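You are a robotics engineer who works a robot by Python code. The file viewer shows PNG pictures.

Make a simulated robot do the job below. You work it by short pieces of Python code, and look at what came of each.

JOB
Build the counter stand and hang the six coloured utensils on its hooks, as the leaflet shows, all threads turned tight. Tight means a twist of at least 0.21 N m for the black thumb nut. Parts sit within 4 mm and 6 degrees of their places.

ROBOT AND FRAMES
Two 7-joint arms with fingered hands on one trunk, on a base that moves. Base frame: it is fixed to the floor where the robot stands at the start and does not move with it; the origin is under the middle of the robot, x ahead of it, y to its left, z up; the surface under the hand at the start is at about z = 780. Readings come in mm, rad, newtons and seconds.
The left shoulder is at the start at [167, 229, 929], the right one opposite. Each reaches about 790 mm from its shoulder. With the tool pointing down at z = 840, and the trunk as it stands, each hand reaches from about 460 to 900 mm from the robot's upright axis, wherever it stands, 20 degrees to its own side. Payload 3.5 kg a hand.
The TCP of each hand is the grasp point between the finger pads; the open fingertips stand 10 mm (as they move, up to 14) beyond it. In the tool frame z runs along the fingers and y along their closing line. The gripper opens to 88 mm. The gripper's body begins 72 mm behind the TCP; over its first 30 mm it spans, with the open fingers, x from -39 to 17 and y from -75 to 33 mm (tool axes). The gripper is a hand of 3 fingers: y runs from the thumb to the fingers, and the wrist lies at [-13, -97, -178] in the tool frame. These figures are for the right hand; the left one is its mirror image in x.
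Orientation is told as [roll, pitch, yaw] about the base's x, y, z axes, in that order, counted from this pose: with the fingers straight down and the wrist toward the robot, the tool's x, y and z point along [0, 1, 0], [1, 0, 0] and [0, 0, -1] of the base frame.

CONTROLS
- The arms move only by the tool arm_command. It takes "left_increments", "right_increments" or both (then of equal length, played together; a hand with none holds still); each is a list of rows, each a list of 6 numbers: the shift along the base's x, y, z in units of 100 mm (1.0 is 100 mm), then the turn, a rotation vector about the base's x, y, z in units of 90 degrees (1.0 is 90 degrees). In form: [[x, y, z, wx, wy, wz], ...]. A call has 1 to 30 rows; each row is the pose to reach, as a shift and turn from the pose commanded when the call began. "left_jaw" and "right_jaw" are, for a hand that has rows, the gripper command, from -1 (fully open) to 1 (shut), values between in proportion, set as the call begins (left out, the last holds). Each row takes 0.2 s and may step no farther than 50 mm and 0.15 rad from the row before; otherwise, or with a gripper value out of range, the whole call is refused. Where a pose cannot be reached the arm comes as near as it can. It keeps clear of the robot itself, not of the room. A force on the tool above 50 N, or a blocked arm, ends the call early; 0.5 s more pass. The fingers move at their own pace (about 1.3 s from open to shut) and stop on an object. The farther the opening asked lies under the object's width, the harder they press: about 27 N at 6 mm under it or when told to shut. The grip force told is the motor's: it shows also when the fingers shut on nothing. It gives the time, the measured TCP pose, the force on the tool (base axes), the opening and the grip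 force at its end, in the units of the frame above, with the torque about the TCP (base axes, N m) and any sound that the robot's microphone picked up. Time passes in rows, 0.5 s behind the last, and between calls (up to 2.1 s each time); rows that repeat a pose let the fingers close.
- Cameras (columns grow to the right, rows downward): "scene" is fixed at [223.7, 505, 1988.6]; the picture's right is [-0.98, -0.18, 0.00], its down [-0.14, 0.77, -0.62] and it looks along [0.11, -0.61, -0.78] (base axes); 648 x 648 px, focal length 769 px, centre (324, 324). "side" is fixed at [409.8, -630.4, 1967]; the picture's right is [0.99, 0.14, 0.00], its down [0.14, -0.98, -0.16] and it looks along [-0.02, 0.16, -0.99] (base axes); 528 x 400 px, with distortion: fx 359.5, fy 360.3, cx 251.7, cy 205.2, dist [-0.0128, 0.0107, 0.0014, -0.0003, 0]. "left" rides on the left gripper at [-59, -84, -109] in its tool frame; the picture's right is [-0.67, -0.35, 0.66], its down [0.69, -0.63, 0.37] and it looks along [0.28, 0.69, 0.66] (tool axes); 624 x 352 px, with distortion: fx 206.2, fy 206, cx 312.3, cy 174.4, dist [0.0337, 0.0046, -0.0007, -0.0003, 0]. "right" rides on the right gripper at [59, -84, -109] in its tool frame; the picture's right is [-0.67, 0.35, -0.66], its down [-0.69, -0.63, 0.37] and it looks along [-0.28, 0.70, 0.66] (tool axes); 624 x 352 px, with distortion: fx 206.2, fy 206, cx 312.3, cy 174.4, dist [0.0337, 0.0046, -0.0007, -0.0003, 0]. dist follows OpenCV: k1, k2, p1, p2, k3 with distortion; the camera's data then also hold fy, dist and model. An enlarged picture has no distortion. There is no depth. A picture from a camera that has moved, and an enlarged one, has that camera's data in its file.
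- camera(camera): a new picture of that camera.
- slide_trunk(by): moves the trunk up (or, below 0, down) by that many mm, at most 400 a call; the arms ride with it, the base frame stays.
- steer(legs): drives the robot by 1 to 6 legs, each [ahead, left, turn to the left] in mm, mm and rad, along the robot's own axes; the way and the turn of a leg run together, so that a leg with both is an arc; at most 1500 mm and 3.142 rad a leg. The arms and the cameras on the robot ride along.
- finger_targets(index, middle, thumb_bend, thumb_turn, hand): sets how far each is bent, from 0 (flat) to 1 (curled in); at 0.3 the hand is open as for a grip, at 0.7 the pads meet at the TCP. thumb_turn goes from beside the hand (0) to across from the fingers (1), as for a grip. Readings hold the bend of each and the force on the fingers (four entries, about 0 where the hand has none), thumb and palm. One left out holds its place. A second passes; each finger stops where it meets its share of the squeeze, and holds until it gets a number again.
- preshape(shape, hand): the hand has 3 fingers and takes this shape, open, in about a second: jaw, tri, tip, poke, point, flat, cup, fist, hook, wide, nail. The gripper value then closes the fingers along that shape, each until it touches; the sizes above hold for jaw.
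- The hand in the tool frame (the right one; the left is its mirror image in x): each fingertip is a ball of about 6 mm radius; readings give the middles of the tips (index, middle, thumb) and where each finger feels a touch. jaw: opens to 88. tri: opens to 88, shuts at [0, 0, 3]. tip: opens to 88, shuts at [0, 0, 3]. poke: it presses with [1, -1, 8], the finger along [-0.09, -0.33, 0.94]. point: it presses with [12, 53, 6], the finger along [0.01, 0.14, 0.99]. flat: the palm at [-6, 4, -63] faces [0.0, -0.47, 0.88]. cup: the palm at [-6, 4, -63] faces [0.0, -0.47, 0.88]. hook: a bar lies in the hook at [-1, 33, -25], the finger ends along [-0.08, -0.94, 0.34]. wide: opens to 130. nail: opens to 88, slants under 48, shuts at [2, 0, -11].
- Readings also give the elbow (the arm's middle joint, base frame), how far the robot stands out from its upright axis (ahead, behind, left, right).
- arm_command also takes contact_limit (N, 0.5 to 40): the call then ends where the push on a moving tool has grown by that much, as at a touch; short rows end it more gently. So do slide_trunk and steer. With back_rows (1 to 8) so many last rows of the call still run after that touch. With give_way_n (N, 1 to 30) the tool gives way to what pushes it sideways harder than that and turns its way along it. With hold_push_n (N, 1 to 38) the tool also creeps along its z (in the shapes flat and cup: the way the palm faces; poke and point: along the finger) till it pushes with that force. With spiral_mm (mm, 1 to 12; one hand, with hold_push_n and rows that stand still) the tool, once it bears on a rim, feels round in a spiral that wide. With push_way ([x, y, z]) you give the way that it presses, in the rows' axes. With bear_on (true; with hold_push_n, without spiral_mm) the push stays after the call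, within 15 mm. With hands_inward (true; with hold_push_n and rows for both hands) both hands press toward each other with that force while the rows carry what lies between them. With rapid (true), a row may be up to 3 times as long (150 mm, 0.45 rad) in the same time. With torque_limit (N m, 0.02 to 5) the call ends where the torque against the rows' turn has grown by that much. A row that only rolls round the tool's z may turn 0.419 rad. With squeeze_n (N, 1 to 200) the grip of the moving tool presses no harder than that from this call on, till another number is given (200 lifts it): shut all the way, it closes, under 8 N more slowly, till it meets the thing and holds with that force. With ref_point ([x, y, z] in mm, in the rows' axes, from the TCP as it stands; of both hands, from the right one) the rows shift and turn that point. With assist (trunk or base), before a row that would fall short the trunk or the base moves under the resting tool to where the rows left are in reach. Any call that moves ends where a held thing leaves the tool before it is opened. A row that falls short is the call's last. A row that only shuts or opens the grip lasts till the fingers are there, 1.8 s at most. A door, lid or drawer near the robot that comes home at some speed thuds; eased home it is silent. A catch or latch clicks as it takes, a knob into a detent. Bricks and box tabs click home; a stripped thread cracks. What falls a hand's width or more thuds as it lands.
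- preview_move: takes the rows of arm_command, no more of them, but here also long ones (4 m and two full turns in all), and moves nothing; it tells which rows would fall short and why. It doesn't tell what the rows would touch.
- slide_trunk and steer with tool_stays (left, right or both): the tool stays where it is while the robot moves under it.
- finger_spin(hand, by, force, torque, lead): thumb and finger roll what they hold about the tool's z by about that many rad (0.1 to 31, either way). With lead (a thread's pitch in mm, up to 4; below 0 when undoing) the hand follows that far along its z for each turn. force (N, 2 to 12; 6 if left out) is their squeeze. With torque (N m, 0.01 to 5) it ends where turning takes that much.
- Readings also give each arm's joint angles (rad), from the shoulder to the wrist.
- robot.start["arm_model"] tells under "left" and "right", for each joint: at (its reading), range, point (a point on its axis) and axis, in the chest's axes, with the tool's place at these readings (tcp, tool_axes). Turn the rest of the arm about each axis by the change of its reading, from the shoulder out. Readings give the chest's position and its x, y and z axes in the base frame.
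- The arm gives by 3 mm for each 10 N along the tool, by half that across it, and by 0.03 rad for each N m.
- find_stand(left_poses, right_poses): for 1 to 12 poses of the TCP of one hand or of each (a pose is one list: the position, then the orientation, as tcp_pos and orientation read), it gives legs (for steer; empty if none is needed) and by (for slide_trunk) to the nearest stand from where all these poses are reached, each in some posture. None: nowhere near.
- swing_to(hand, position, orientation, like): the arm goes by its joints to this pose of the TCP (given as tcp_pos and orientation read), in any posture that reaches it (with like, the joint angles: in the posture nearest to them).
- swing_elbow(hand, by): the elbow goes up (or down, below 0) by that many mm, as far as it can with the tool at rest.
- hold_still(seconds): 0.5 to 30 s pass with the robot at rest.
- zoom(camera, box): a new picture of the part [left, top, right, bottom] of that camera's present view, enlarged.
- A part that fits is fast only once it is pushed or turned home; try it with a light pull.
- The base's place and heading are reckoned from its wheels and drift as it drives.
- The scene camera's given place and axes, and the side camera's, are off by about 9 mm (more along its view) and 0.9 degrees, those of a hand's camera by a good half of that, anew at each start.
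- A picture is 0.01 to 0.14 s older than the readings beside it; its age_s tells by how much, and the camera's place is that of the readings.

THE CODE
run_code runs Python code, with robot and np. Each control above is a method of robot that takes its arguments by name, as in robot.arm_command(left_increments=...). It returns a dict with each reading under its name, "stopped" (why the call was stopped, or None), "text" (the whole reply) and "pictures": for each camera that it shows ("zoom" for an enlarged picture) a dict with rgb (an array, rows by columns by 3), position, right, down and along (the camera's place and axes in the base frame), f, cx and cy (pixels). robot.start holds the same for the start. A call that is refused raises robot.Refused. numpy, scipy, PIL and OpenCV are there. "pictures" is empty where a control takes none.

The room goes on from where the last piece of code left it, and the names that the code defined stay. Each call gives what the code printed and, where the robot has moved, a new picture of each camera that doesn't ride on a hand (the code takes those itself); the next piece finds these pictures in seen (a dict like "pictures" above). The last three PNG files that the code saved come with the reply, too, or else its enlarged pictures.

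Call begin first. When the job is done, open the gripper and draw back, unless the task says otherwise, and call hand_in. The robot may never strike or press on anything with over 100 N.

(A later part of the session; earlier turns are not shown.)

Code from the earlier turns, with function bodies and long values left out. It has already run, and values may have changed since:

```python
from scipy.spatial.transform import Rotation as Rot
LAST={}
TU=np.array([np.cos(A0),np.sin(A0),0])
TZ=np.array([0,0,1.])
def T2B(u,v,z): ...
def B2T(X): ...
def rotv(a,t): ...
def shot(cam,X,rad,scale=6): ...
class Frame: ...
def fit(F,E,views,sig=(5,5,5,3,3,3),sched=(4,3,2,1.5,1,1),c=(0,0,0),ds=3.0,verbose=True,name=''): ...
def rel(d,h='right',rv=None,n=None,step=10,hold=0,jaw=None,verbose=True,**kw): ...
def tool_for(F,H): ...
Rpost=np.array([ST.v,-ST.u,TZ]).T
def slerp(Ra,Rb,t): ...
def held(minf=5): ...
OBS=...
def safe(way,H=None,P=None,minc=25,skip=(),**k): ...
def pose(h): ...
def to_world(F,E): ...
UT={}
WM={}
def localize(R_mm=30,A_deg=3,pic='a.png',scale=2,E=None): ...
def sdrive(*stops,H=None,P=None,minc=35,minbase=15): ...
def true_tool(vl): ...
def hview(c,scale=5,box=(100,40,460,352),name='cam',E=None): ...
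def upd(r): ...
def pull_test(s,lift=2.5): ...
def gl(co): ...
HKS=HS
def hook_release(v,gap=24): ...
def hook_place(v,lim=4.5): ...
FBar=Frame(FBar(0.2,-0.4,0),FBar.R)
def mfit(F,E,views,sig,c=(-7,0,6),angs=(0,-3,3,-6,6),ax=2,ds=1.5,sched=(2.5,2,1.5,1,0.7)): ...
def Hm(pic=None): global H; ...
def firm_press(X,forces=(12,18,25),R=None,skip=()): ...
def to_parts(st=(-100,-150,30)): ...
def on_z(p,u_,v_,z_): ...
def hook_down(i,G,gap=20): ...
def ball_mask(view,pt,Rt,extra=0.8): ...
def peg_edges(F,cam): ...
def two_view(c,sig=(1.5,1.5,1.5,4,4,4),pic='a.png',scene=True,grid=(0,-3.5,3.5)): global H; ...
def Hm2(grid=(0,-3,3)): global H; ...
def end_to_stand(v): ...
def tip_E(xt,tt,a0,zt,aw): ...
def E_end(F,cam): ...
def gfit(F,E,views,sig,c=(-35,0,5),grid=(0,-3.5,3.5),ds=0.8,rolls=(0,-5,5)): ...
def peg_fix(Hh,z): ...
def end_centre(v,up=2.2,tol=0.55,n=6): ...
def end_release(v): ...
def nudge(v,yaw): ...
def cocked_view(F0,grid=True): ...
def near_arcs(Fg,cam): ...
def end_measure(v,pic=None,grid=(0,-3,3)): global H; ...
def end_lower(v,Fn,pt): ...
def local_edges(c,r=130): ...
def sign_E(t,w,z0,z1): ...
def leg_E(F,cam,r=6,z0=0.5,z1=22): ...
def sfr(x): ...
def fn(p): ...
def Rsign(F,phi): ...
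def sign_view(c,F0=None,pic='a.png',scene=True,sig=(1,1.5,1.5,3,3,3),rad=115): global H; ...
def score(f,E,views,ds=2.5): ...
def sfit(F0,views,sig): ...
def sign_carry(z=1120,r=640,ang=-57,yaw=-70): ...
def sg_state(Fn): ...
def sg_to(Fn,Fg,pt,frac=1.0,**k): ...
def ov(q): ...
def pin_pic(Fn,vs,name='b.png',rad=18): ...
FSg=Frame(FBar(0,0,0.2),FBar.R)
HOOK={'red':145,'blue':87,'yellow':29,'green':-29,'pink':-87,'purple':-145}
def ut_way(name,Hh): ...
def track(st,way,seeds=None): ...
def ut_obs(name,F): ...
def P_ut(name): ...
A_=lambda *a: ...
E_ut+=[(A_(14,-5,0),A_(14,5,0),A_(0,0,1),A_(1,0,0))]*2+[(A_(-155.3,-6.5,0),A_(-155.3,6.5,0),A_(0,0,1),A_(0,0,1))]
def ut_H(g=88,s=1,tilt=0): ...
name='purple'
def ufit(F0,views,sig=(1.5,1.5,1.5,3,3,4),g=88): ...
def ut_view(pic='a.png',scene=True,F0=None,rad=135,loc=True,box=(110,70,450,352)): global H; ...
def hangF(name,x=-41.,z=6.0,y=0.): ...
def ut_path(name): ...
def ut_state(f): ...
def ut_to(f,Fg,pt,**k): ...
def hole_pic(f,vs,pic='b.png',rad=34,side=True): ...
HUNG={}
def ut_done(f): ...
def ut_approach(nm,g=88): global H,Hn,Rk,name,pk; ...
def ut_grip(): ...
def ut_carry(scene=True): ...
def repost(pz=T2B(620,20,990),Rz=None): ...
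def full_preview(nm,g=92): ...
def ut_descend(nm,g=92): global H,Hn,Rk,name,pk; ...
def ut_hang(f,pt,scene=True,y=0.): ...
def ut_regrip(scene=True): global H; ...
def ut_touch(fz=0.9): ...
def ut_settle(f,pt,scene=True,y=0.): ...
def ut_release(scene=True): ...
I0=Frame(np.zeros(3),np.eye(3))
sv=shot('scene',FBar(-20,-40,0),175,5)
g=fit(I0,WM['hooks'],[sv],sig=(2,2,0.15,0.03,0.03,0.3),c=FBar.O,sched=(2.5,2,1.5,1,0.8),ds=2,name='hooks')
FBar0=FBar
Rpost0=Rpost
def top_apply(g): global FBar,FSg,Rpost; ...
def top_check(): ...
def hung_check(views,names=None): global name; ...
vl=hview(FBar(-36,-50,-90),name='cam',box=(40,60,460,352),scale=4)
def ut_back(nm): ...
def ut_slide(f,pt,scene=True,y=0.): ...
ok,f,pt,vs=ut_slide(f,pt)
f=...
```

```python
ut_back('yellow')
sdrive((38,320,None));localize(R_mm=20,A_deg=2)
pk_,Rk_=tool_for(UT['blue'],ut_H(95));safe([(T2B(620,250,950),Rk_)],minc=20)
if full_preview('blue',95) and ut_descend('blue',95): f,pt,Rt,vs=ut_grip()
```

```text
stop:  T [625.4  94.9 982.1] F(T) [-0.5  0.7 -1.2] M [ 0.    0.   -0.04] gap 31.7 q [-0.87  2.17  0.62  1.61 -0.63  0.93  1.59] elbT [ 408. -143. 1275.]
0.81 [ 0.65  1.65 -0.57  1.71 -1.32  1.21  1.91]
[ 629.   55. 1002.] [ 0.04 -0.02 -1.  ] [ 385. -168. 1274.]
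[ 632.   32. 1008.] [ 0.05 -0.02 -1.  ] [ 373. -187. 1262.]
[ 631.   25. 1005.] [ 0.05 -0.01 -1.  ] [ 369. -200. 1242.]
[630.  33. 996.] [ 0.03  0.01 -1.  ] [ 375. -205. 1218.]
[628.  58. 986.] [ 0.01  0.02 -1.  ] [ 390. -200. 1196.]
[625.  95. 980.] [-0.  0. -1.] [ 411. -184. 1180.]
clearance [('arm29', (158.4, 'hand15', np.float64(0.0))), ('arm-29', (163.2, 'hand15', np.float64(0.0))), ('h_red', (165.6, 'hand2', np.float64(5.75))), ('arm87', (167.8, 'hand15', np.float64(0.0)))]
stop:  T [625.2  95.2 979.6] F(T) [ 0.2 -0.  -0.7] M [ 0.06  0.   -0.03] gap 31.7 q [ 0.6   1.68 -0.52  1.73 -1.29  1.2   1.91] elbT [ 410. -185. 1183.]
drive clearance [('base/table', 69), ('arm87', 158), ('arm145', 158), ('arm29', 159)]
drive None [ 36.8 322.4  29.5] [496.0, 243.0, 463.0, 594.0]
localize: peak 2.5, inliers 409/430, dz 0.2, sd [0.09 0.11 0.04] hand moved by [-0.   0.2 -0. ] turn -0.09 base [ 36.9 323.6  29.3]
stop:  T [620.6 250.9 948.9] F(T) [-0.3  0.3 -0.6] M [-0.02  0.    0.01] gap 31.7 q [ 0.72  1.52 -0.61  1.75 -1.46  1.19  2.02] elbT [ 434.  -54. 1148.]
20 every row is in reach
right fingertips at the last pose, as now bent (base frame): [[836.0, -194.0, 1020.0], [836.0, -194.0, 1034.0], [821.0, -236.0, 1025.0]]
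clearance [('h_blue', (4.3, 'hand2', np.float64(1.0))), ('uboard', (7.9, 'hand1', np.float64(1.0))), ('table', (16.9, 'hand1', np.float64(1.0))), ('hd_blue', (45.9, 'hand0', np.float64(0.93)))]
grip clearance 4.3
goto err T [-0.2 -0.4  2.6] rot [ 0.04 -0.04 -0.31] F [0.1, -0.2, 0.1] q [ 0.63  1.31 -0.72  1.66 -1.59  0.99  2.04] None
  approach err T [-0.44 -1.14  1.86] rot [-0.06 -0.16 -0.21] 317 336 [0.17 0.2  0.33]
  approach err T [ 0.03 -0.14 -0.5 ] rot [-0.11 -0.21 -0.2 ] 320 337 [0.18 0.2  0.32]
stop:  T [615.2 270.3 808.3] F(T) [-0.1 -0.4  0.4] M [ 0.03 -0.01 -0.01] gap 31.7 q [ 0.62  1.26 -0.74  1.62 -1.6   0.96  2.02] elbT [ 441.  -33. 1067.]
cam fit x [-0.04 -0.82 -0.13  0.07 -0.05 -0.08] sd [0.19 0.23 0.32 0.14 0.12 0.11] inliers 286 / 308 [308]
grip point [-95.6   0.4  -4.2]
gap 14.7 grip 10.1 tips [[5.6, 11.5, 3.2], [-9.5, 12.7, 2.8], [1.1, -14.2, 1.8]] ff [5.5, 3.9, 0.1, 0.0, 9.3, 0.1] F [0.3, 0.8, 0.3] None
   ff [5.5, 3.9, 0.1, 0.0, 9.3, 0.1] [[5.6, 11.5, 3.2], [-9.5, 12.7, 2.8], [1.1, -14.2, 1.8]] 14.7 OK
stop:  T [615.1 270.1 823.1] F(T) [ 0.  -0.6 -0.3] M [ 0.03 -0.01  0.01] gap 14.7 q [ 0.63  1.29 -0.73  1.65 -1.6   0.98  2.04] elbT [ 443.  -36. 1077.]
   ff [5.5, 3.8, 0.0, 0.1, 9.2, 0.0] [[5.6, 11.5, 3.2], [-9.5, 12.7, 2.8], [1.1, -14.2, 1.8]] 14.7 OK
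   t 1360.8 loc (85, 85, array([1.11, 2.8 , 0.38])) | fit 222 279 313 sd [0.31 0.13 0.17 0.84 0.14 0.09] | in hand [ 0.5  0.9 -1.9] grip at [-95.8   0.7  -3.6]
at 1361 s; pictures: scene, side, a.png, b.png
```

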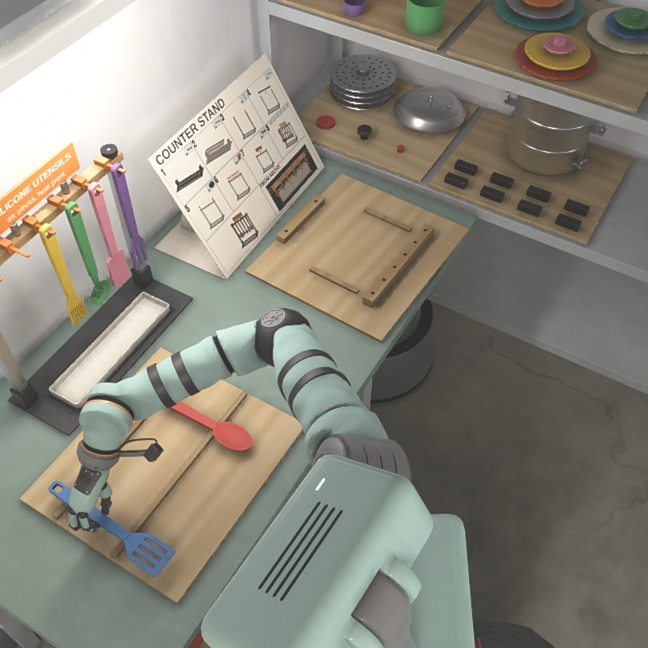

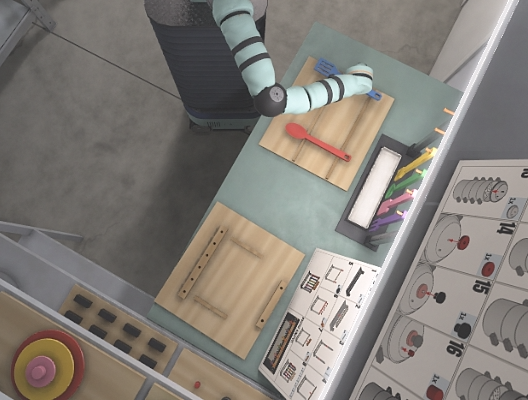

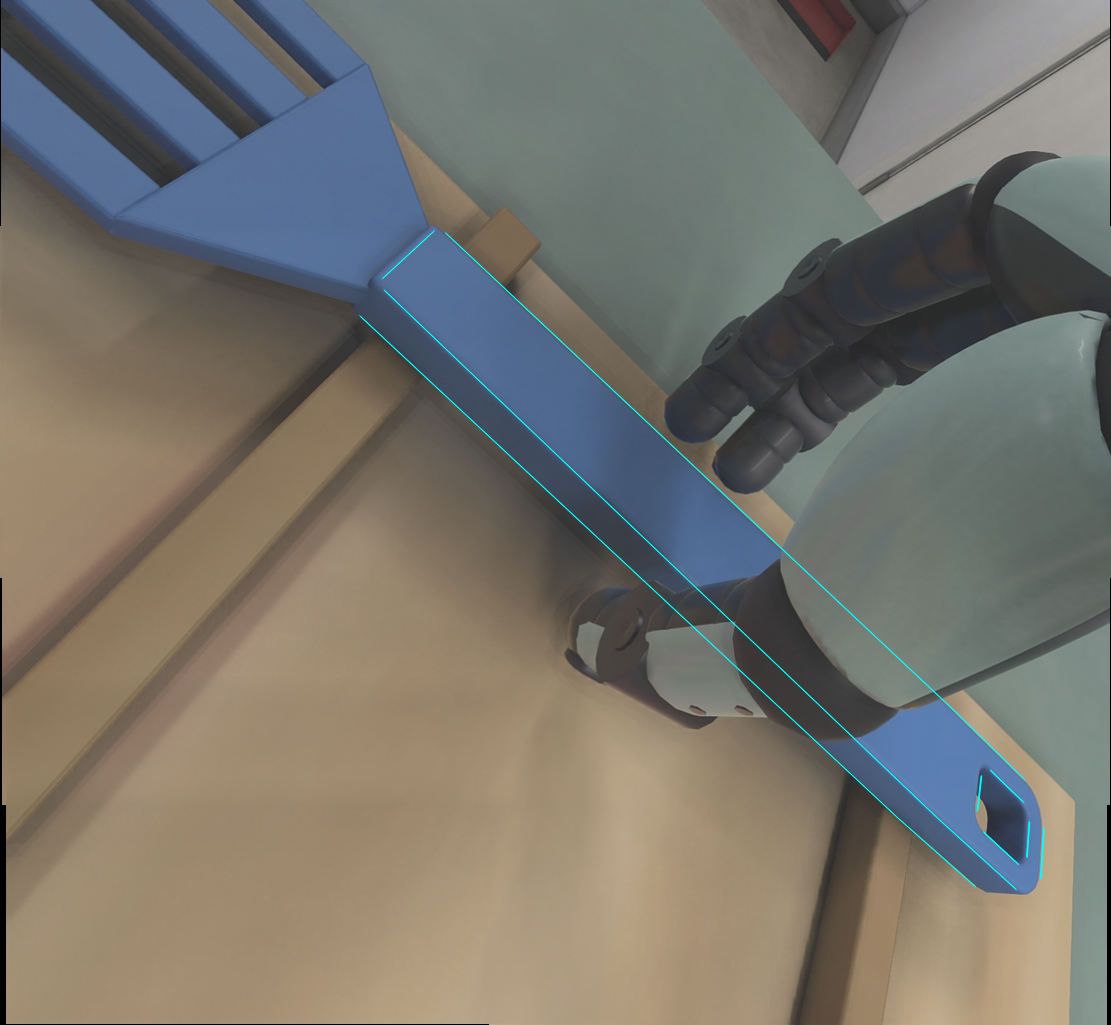

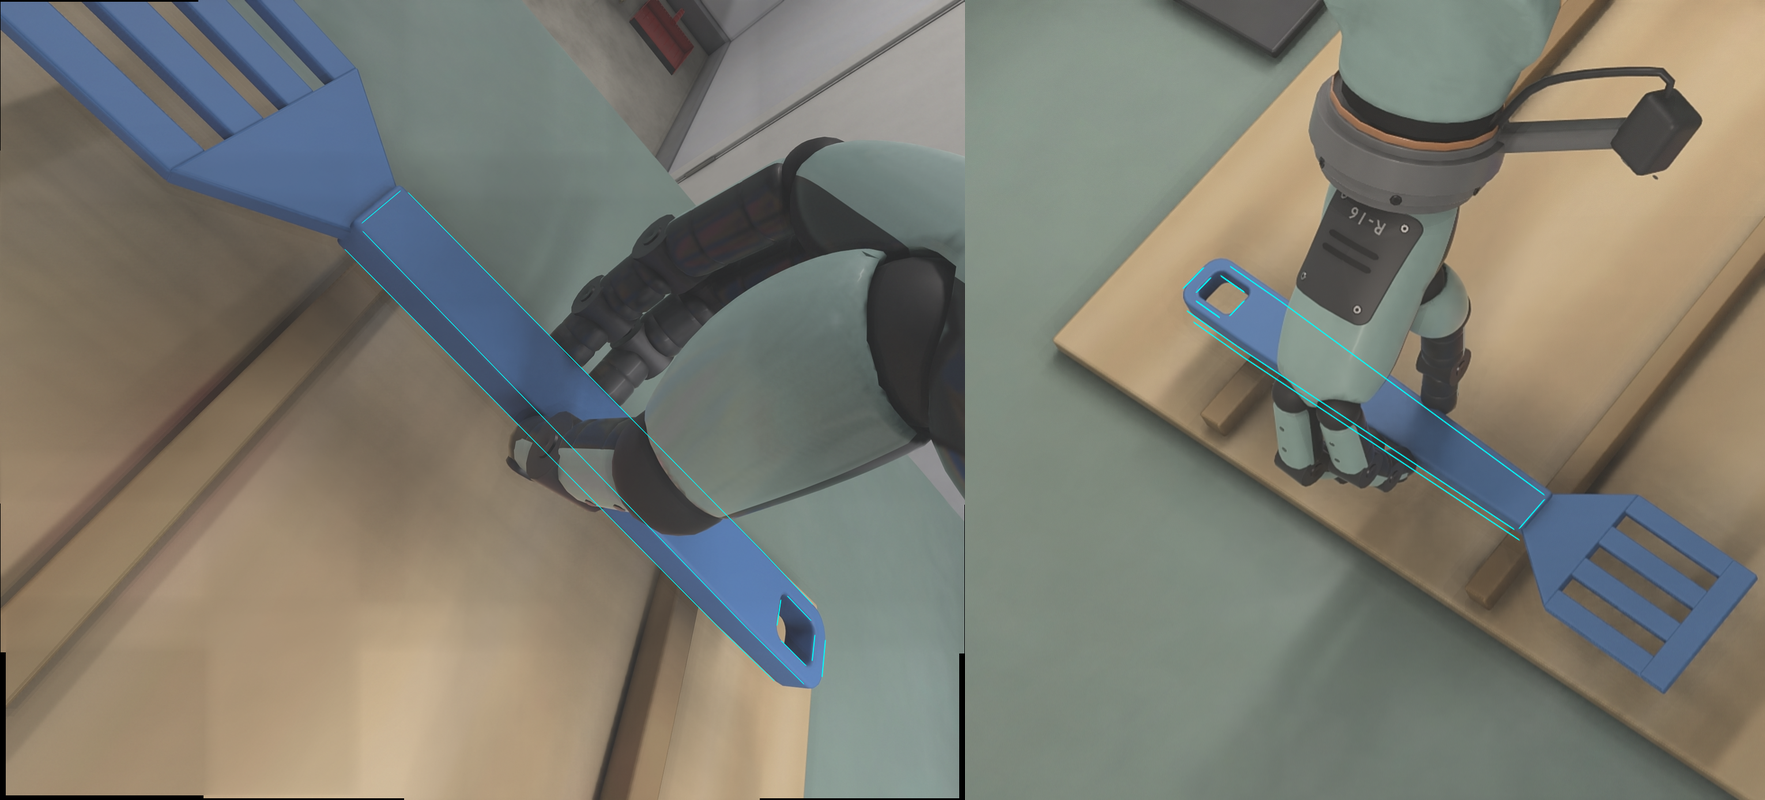

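```python
f,pt,Rt,vs=ut_carry()
```

```text
clearance [('hd_yellow', (13.2, 'held', np.float64(3.8))), ('hk87', (14.2, 'held', np.float64(4.0))), ('top', (20.4, 'held', np.float64(4.0))), ('h_yellow', (21.2, 'held', np.float64(3.7))), ('signlegs', (26.6, 'held', np.float64(4.0))), ('sign', (30.5, 'held', np.float64(4.0)))]
stop:  T [ 813.3   65.  1033.8] F(T) [-0.1 -0.4 -0.1] M [ 0.03  0.01 -0.02] gap 14.7 q [ 0.07  1.11  0.31  1.47 -1.03  0.46  0.3 ] elbT [ 357.  -90. 1017.]
   ff [5.0, 3.9, 0.0, 0.0, 8.8, 0.1] [[4.9, 12.0, 3.0], [-9.6, 11.4, 3.2], [2.3, -14.0, 1.4]] 14.7 OK
   t 1367.3 loc (276, 380, array([0.46, 0.19, 0.35])) | fit 300 323 348 sd [0.32 0.09 0.12 0.64 0.11 0.09] | in hand [-0.7  0.  -4.7] grip at [-94.8   0.9  -3.7]
   hole middle in hook frame [-85.3  -6.    5.9] rot about u,v,z [ 2.7 -0.6 -1. ]
stop:  T [ 830.3   67.2 1034.5] F(T) [-0.4  1.4 -0.1] M [-0.03  0.01  0.  ] gap 14.7 q [ 0.14  1.14  0.26  1.38 -1.05  0.51  0.27] elbT [ 368.  -81. 1025.]
   ff [5.0, 4.3, 0.1, 0.0, 9.3, 0.1] [[4.9, 12.0, 3.0], [-9.6, 11.4, 3.2], [0.6, -13.8, 2.4]] 14.7 OK
   t 1368.9 loc (291, 360, array([0.34, 0.14, 0.31])) | fit 273 317 349 sd [0.26 0.09 0.12 0.72 0.11 0.09] | in hand [-1.2 -0.  -3.1] grip at [-94.6   0.8  -3.7]
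   hole middle in hook frame [-67.6   2.1   5.9] rot about u,v,z [-1.2  0.2 -0.5]
at 1369 s; pictures: scene, side, a.png, b.png
```

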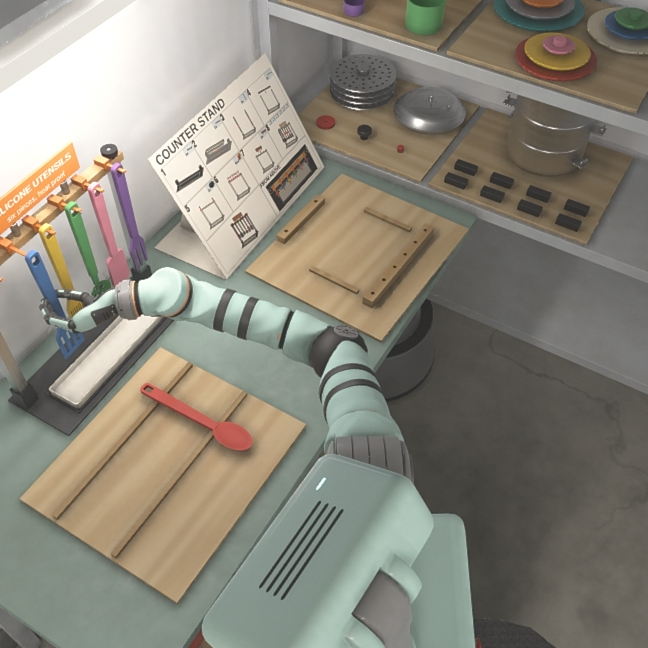

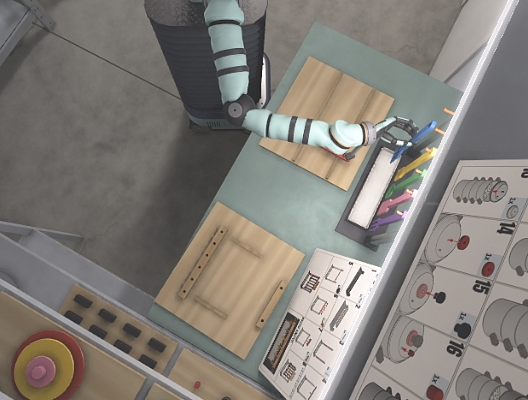

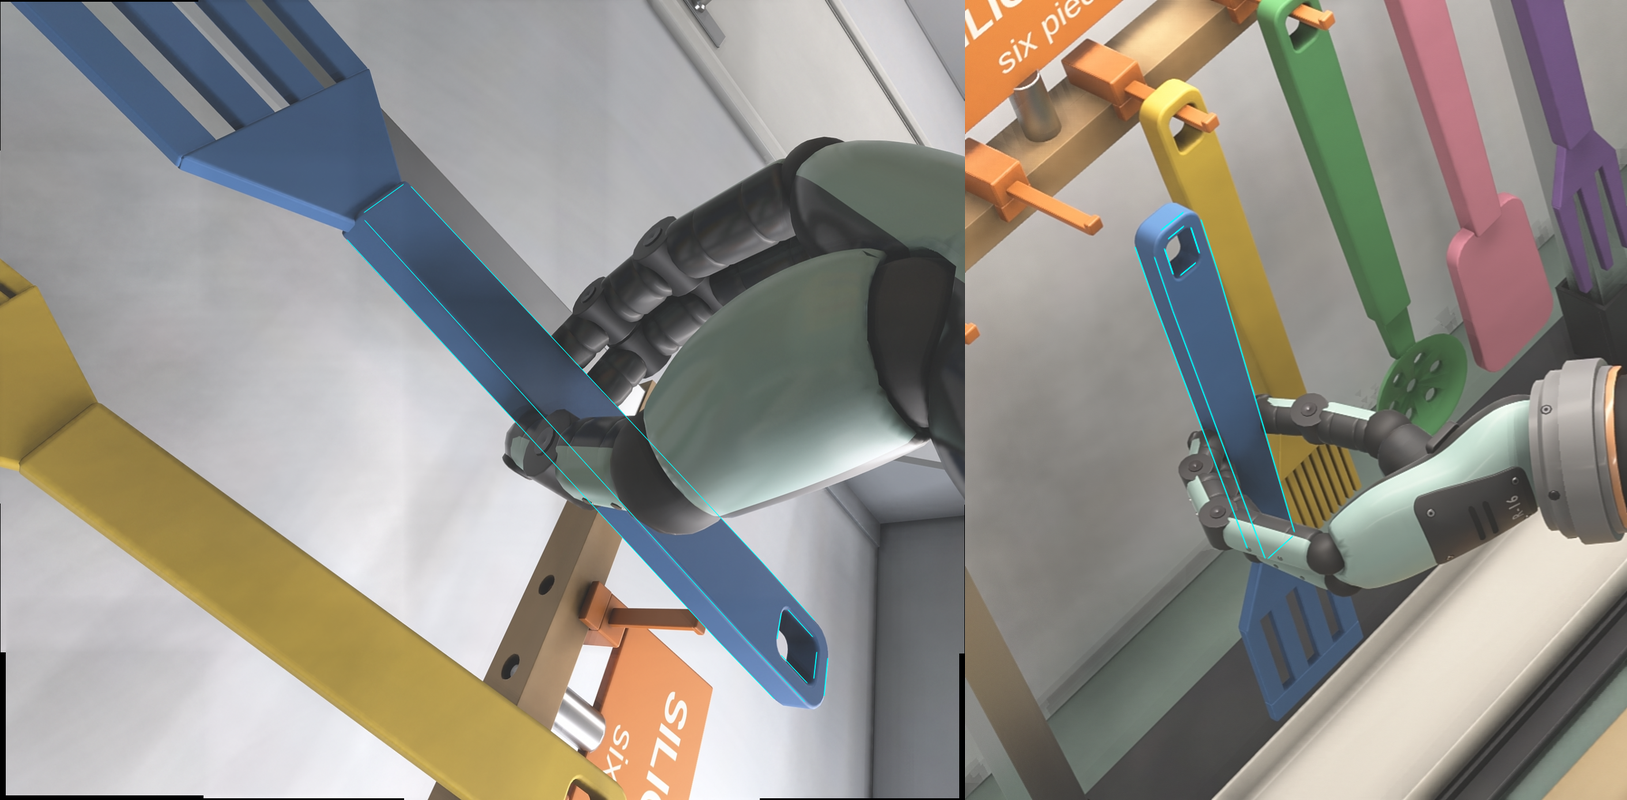

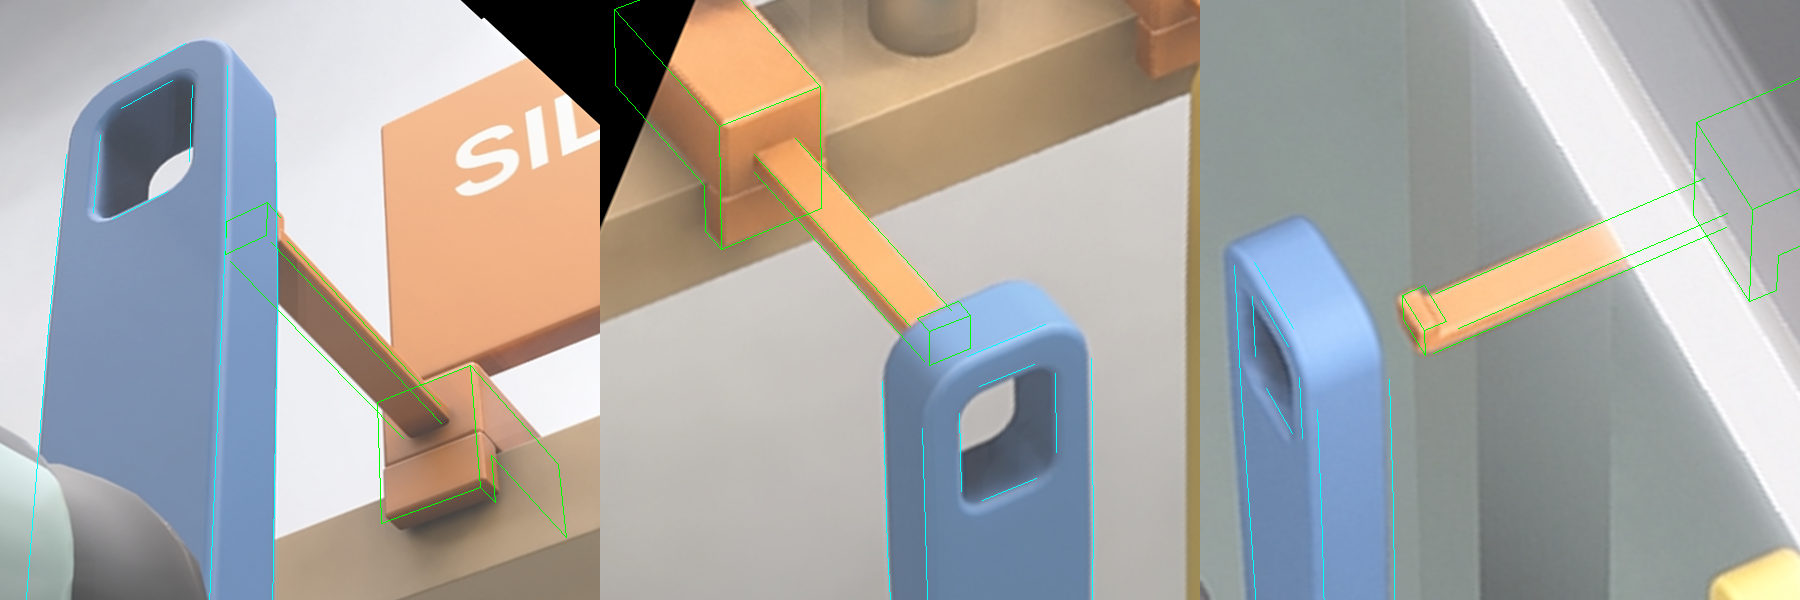

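```python
def ut_trim(f,pt,scene=True):
    for k in range(4):
        c,rv=ut_state(f)
        if abs(c[1])<1.0 and abs(c[2]-6)<1.5 and np.abs(rv).max()<1.5: break
        ut_to(f,hangF(name,-71,6.0),pt,n=2,hold=1,contact_limit=2,verbose=False);f,pt,Rt,vs=ut_view(None,scene=scene)
    return f,pt
f,pt=ut_trim(f,pt)
ok,f,pt,vs=ut_slide(f,pt);print(ok)
if ok: f=ut_release();top_check()
```

```text
hole middle in hook frame [-67.6   2.1   5.9] rot about u,v,z [-1.2  0.2 -0.5]
   t 1369.8 loc (295, 363, array([0.34, 0.13, 0.31])) | fit 274 318 348 sd [0.28 0.1  0.12 0.71 0.11 0.09] | in hand [-1.2 -0.  -3.1] grip at [-94.8   0.8  -3.7]
   hole middle in hook frame [-67.    0.5   6.6] rot about u,v,z [-0.4 -0.2  0.1]
   hole middle in hook frame [-67.    0.5   6.6] rot about u,v,z [-0.4 -0.2  0.1]
stop:  T [ 859.6   67.1 1033.4] F(T) [ 0.1 -0.4 -0.9] M [ 0.01 -0.01 -0.04] gap 14.7 q [ 0.3   1.11  0.2   1.2  -1.05  0.62  0.15] elbT [ 397.  -58. 1026.]
   ff [5.0, 4.3, 0.1, 0.1, 9.3, 0.1] [[4.9, 12.0, 3.0], [-9.6, 11.4, 3.2], [0.6, -13.8, 2.4]] 14.7 OK
   t 1371.6 loc (304, 343, array([0.32, 0.08, 0.3 ])) | fit 286 324 346 sd [0.26 0.09 0.12 0.73 0.11 0.09] | in hand [ 0.   0.1 -3.1] grip at [-94.9   1.   -3.9]
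   hole middle in hook frame [-38.1   0.4   4.3] rot about u,v,z [-0.4 -0.1  1.3]
   t 1372.6 loc (287, 322, array([0.32, 0.08, 0.31])) | fit 276 331 350 sd [0.24 0.09 0.12 0.69 0.11 0.1 ] | in hand [-0.4  1.2 -2.8] grip at [-94.3   1.   -3.8]
   hole middle in hook frame [-34.9   0.5   0.1] rot about u,v,z [ 0.   1.  -0.5]
   t 1373.4 loc (290, 320, array([0.33, 0.08, 0.32])) | fit 280 318 348 sd [0.24 0.09 0.12 0.71 0.11 0.09] | in hand [-0.4  3.1 -2.1] grip at [-94.6   0.9  -3.6]
   hole middle in hook frame [-33.2   0.5   0.2] rot about u,v,z [-0.6  2.  -0.1]
   t 1374.4 loc (287, 327, array([0.34, 0.08, 0.33])) | fit 287 330 352 sd [0.28 0.09 0.12 0.71 0.11 0.09] | in hand [-1.2  2.9 -2.2] grip at [-94.9   1.   -3.8]
   hole middle in hook frame [-37.2  -0.3   0.6] rot about u,v,z [ 0.1 -0.2 -0.8]
stop: stopped in row 4 (right hand): the force on the tool changed by as muc T [ 859.6   68.3 1025.9] F(T) [-0.3  1.1  0.1] M [-0.02 -0.02  0.  ] gap 14.4 q [ 0.31  1.04  0.25  1.19 -1.03  0.62  0.05] elbT [ 396.  -49. 1007.]
Traceback (most recent call last):
  File "code244", line 8, in <module>
    ok,f,pt,vs=ut_slide(f,pt);print(ok)
               ~~~~~~~~^^^^^^
  File "code241", line 7, in ut_slide
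    return ut_settle(f,pt,scene,y)
  File "code237", line 10, in ut_settle
    r=rel(-TZ*(c[2]+2.4),n=3,hold=3,contact_limit=1.0);print(r['right_mean force'],r['right_finger forces']);ut_touch()
                                                             ~^^^^^^^^^^^^^^^^^^^^
KeyError: 'right_mean force'
at 1376 s; pictures: scene, side, 7917_zoom.png, 7918_zoom.png, 7919_zoom.png
```

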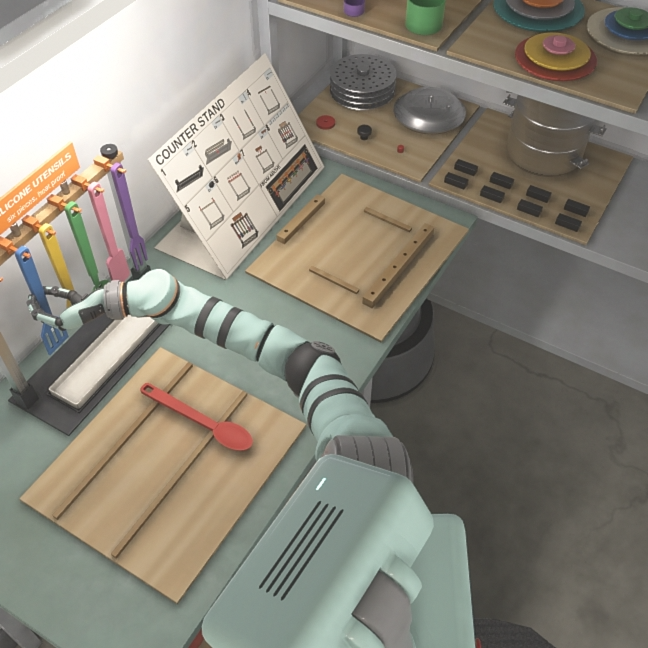

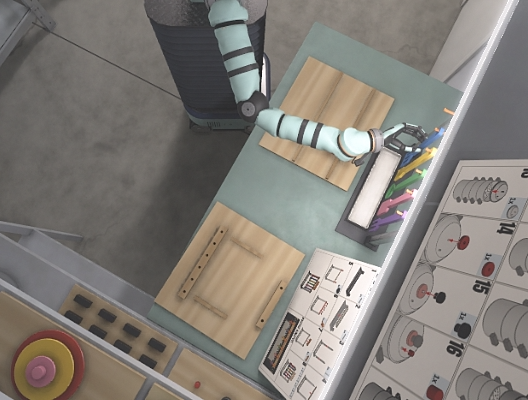

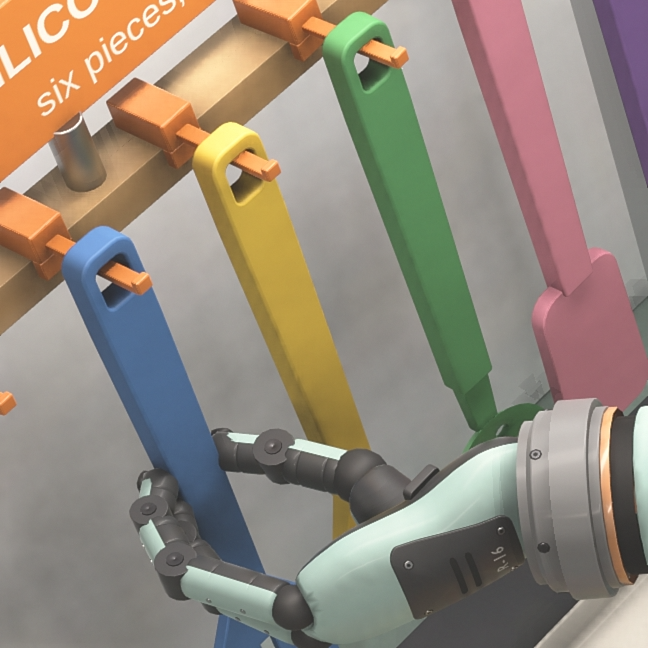

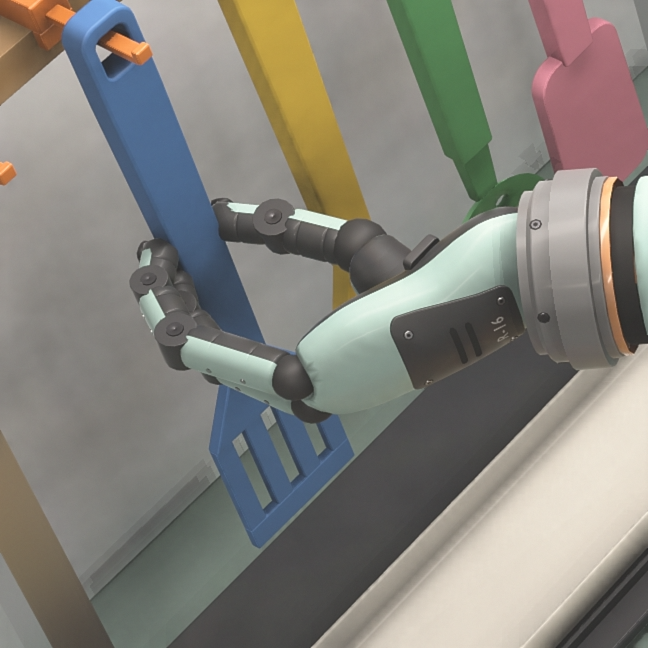

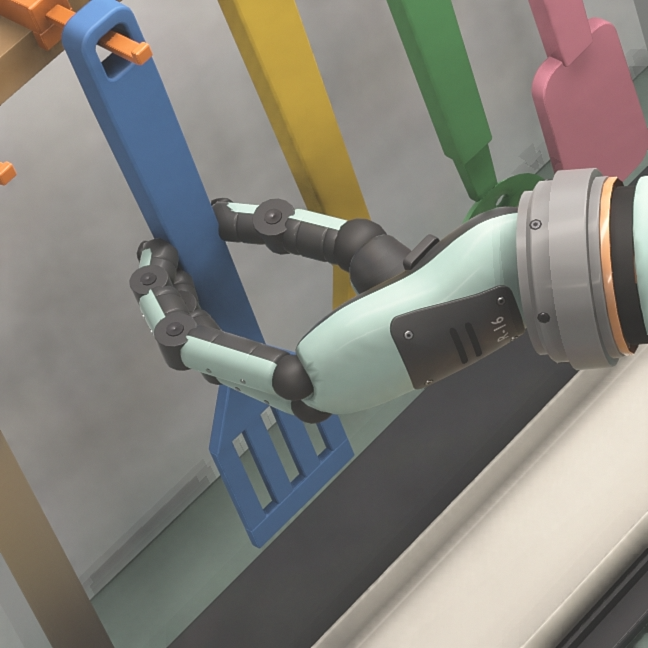

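```python
def ut_touch(fz=0.4):
    r=upd(robot.hold_still(seconds=0.6));print(r['right_mean force'])
    for k in range(5):
        if LAST['right_mean force'][2]>fz: break
        r=rel(-TZ*0.5,n=1,hold=3,verbose=False);print(r['right_mean force'])
def ut_settle(f,pt,scene=True,y=0.,x=-36.0):
    for k in range(5):
        ut_to(f,hangF(name,x-4.45,0.0,y),pt,n=2,hold=1,contact_limit=1.5,verbose=False)
        f,pt,Rt,vs=ut_view(None,scene=scene);c,rv=ut_state(f)
        if abs(c[0]-x)<0.9 and abs(c[1]-y)<0.8 and np.abs(rv).max()<1.4: break
    r=rel(-TZ*(c[2]+2.2),n=3,hold=1,contact_limit=1.0);ut_touch()
    f,pt,Rt,vs=ut_view(None,scene=scene);c,rv=ut_state(f);hole_pic(f,vs,'a.png')
    return abs(c[0]-x)<1.5 and abs(c[1]-y)<1.3 and c[2]<-0.8 and np.abs(rv).max()<2.5,f,pt,vs
ut_touch()
f,pt,Rt,vs=ut_view(None);c,rv=ut_state(f);hole_pic(f,vs,'a.png')
if abs(c[0]+36.2)<1.4 and abs(c[1])<1.3 and c[2]<-0.8 and np.abs(rv).max()<2.5: f=ut_release();top_check()
```

```text
[-0.23, 0.03, 0.32]
[-0.02, 0.24, 0.5]
   t 1377.3 loc (294, 321, array([0.34, 0.08, 0.34])) | fit 282 338 349 sd [0.24 0.09 0.12 0.72 0.1  0.09] | in hand [-1.   1.2 -2.9] grip at [-95.1   1.   -3.9]
   hole middle in hook frame [-40.2  -1.   -2. ] rot about u,v,z [ 0.8 -1.9 -0.5]
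at 1377 s; pictures: scene, side, a.png
```

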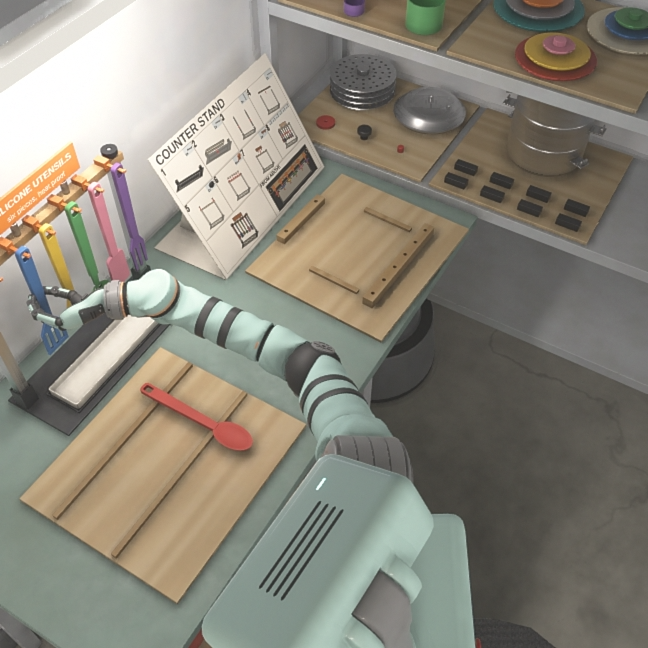

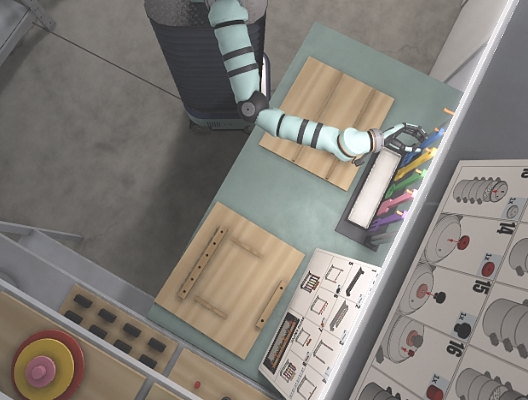

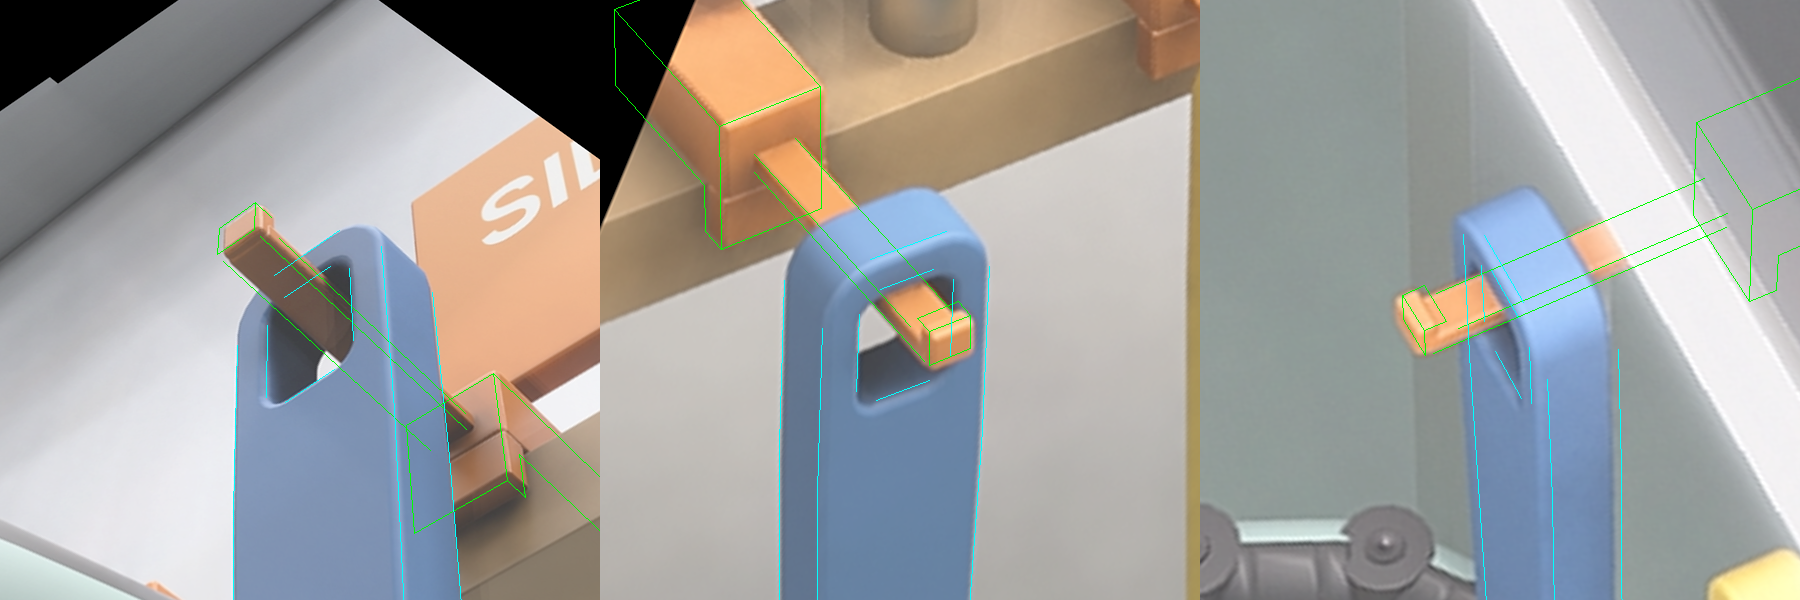

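```python
for att in range(3):
    rel(TZ*2.3,n=2,hold=1,contact_limit=2,verbose=False);held(4)
    f,pt,Rt,vs=ut_view(None);ut_state(f)
    ok,f,pt,vs=ut_settle(f,pt);print(ok)
    if ok: break
if ok: f=ut_release();top_check()
```

```text
ff [5.1, 4.5, 0.0, 0.0, 9.4, 0.0] [[4.9, 12.0, 3.0], [-9.1, 11.8, 3.2], [0.2, -14.0, 1.3]] 14.4 OK
   t 1378.1 loc (299, 331, array([0.34, 0.08, 0.33])) | fit 286 337 349 sd [0.25 0.09 0.12 0.71 0.1  0.09] | in hand [-0.8  1.1 -2.9] grip at [-95.    0.9  -3.7]
   hole middle in hook frame [-40.1  -0.6  -0.8] rot about u,v,z [ 0.7 -1.9 -0.3]
   t 1379.0 loc (297, 325, array([0.33, 0.08, 0.32])) | fit 282 329 348 sd [0.25 0.09 0.12 0.73 0.11 0.09] | in hand [-0.6  1.  -2.8] grip at [-95.    1.   -3.8]
   hole middle in hook frame [-36.3  -0.4   0.2] rot about u,v,z [ 0.2 -0.   0.3]
stop:  T [ 861.2   67.8 1025.1] F(T) [ 0.8  0.1 -1.4] M [0.   0.   0.02] gap 14.4 q [ 0.31  1.08  0.22  1.18 -1.04  0.62  0.1 ] elbT [ 398.  -52. 1017.]
[-0.29, 0.01, -0.35]
[-0.11, 0.04, -0.18]
[-0.1, 0.13, 1.1]
   t 1382.4 loc (299, 323, array([0.36, 0.08, 0.38])) | fit 284 335 347 sd [0.24 0.09 0.12 0.7  0.11 0.09] | in hand [-0.7  1.  -2.8] grip at [-95.2   1.   -3.8]
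   hole middle in hook frame [-36.4  -0.3  -2.4] rot about u,v,z [ 0.1 -0.1  0.2]
True
gap 28.9 grip 0.0 tips [[4.9, 22.3, 3.3], [-9.2, 21.8, 3.8], [0.1, -22.2, 2.8]] ff [0.1, 0.0, 0.1, 0.0, 0.1, 0.1] F [-0.4, 0.7, 0.4] None
stop:  T [ 806.6   66.2 1025.1] F(T) [ 0.2 -0.   0.8] M [ 0.02  0.01 -0.02] gap 28.9 q [ 0.04  1.09  0.32  1.48 -1.01  0.48  0.24] elbT [ 351.  -90. 1014.]
   t 1388.0 loc (373, 413, array([0.36, 0.21, 0.37])) | fit 355 423 435 sd [0.22 0.07 0.11 0.67 0.1  0.06] | in hand [-0.7  0.6 -2.9] grip at [-94.7   0.6  52. ]
   hole middle in hook frame [-36.3  -0.6  -2.3] rot about u,v,z [ 0.2 -0.4  0.3]
hooks fit x [-0.52  0.24 -0.   -0.   -0.   -0.02] sd [0.13 0.14 0.1  0.02 0.02 0.07] inliers 552 / 688 [688]
top now at [-2.21  0.03 -0.03] yaw [ 0.   -0.01 -0.18]
at 1388 s; pictures: scene, side, a.png, b.png, c.png
```

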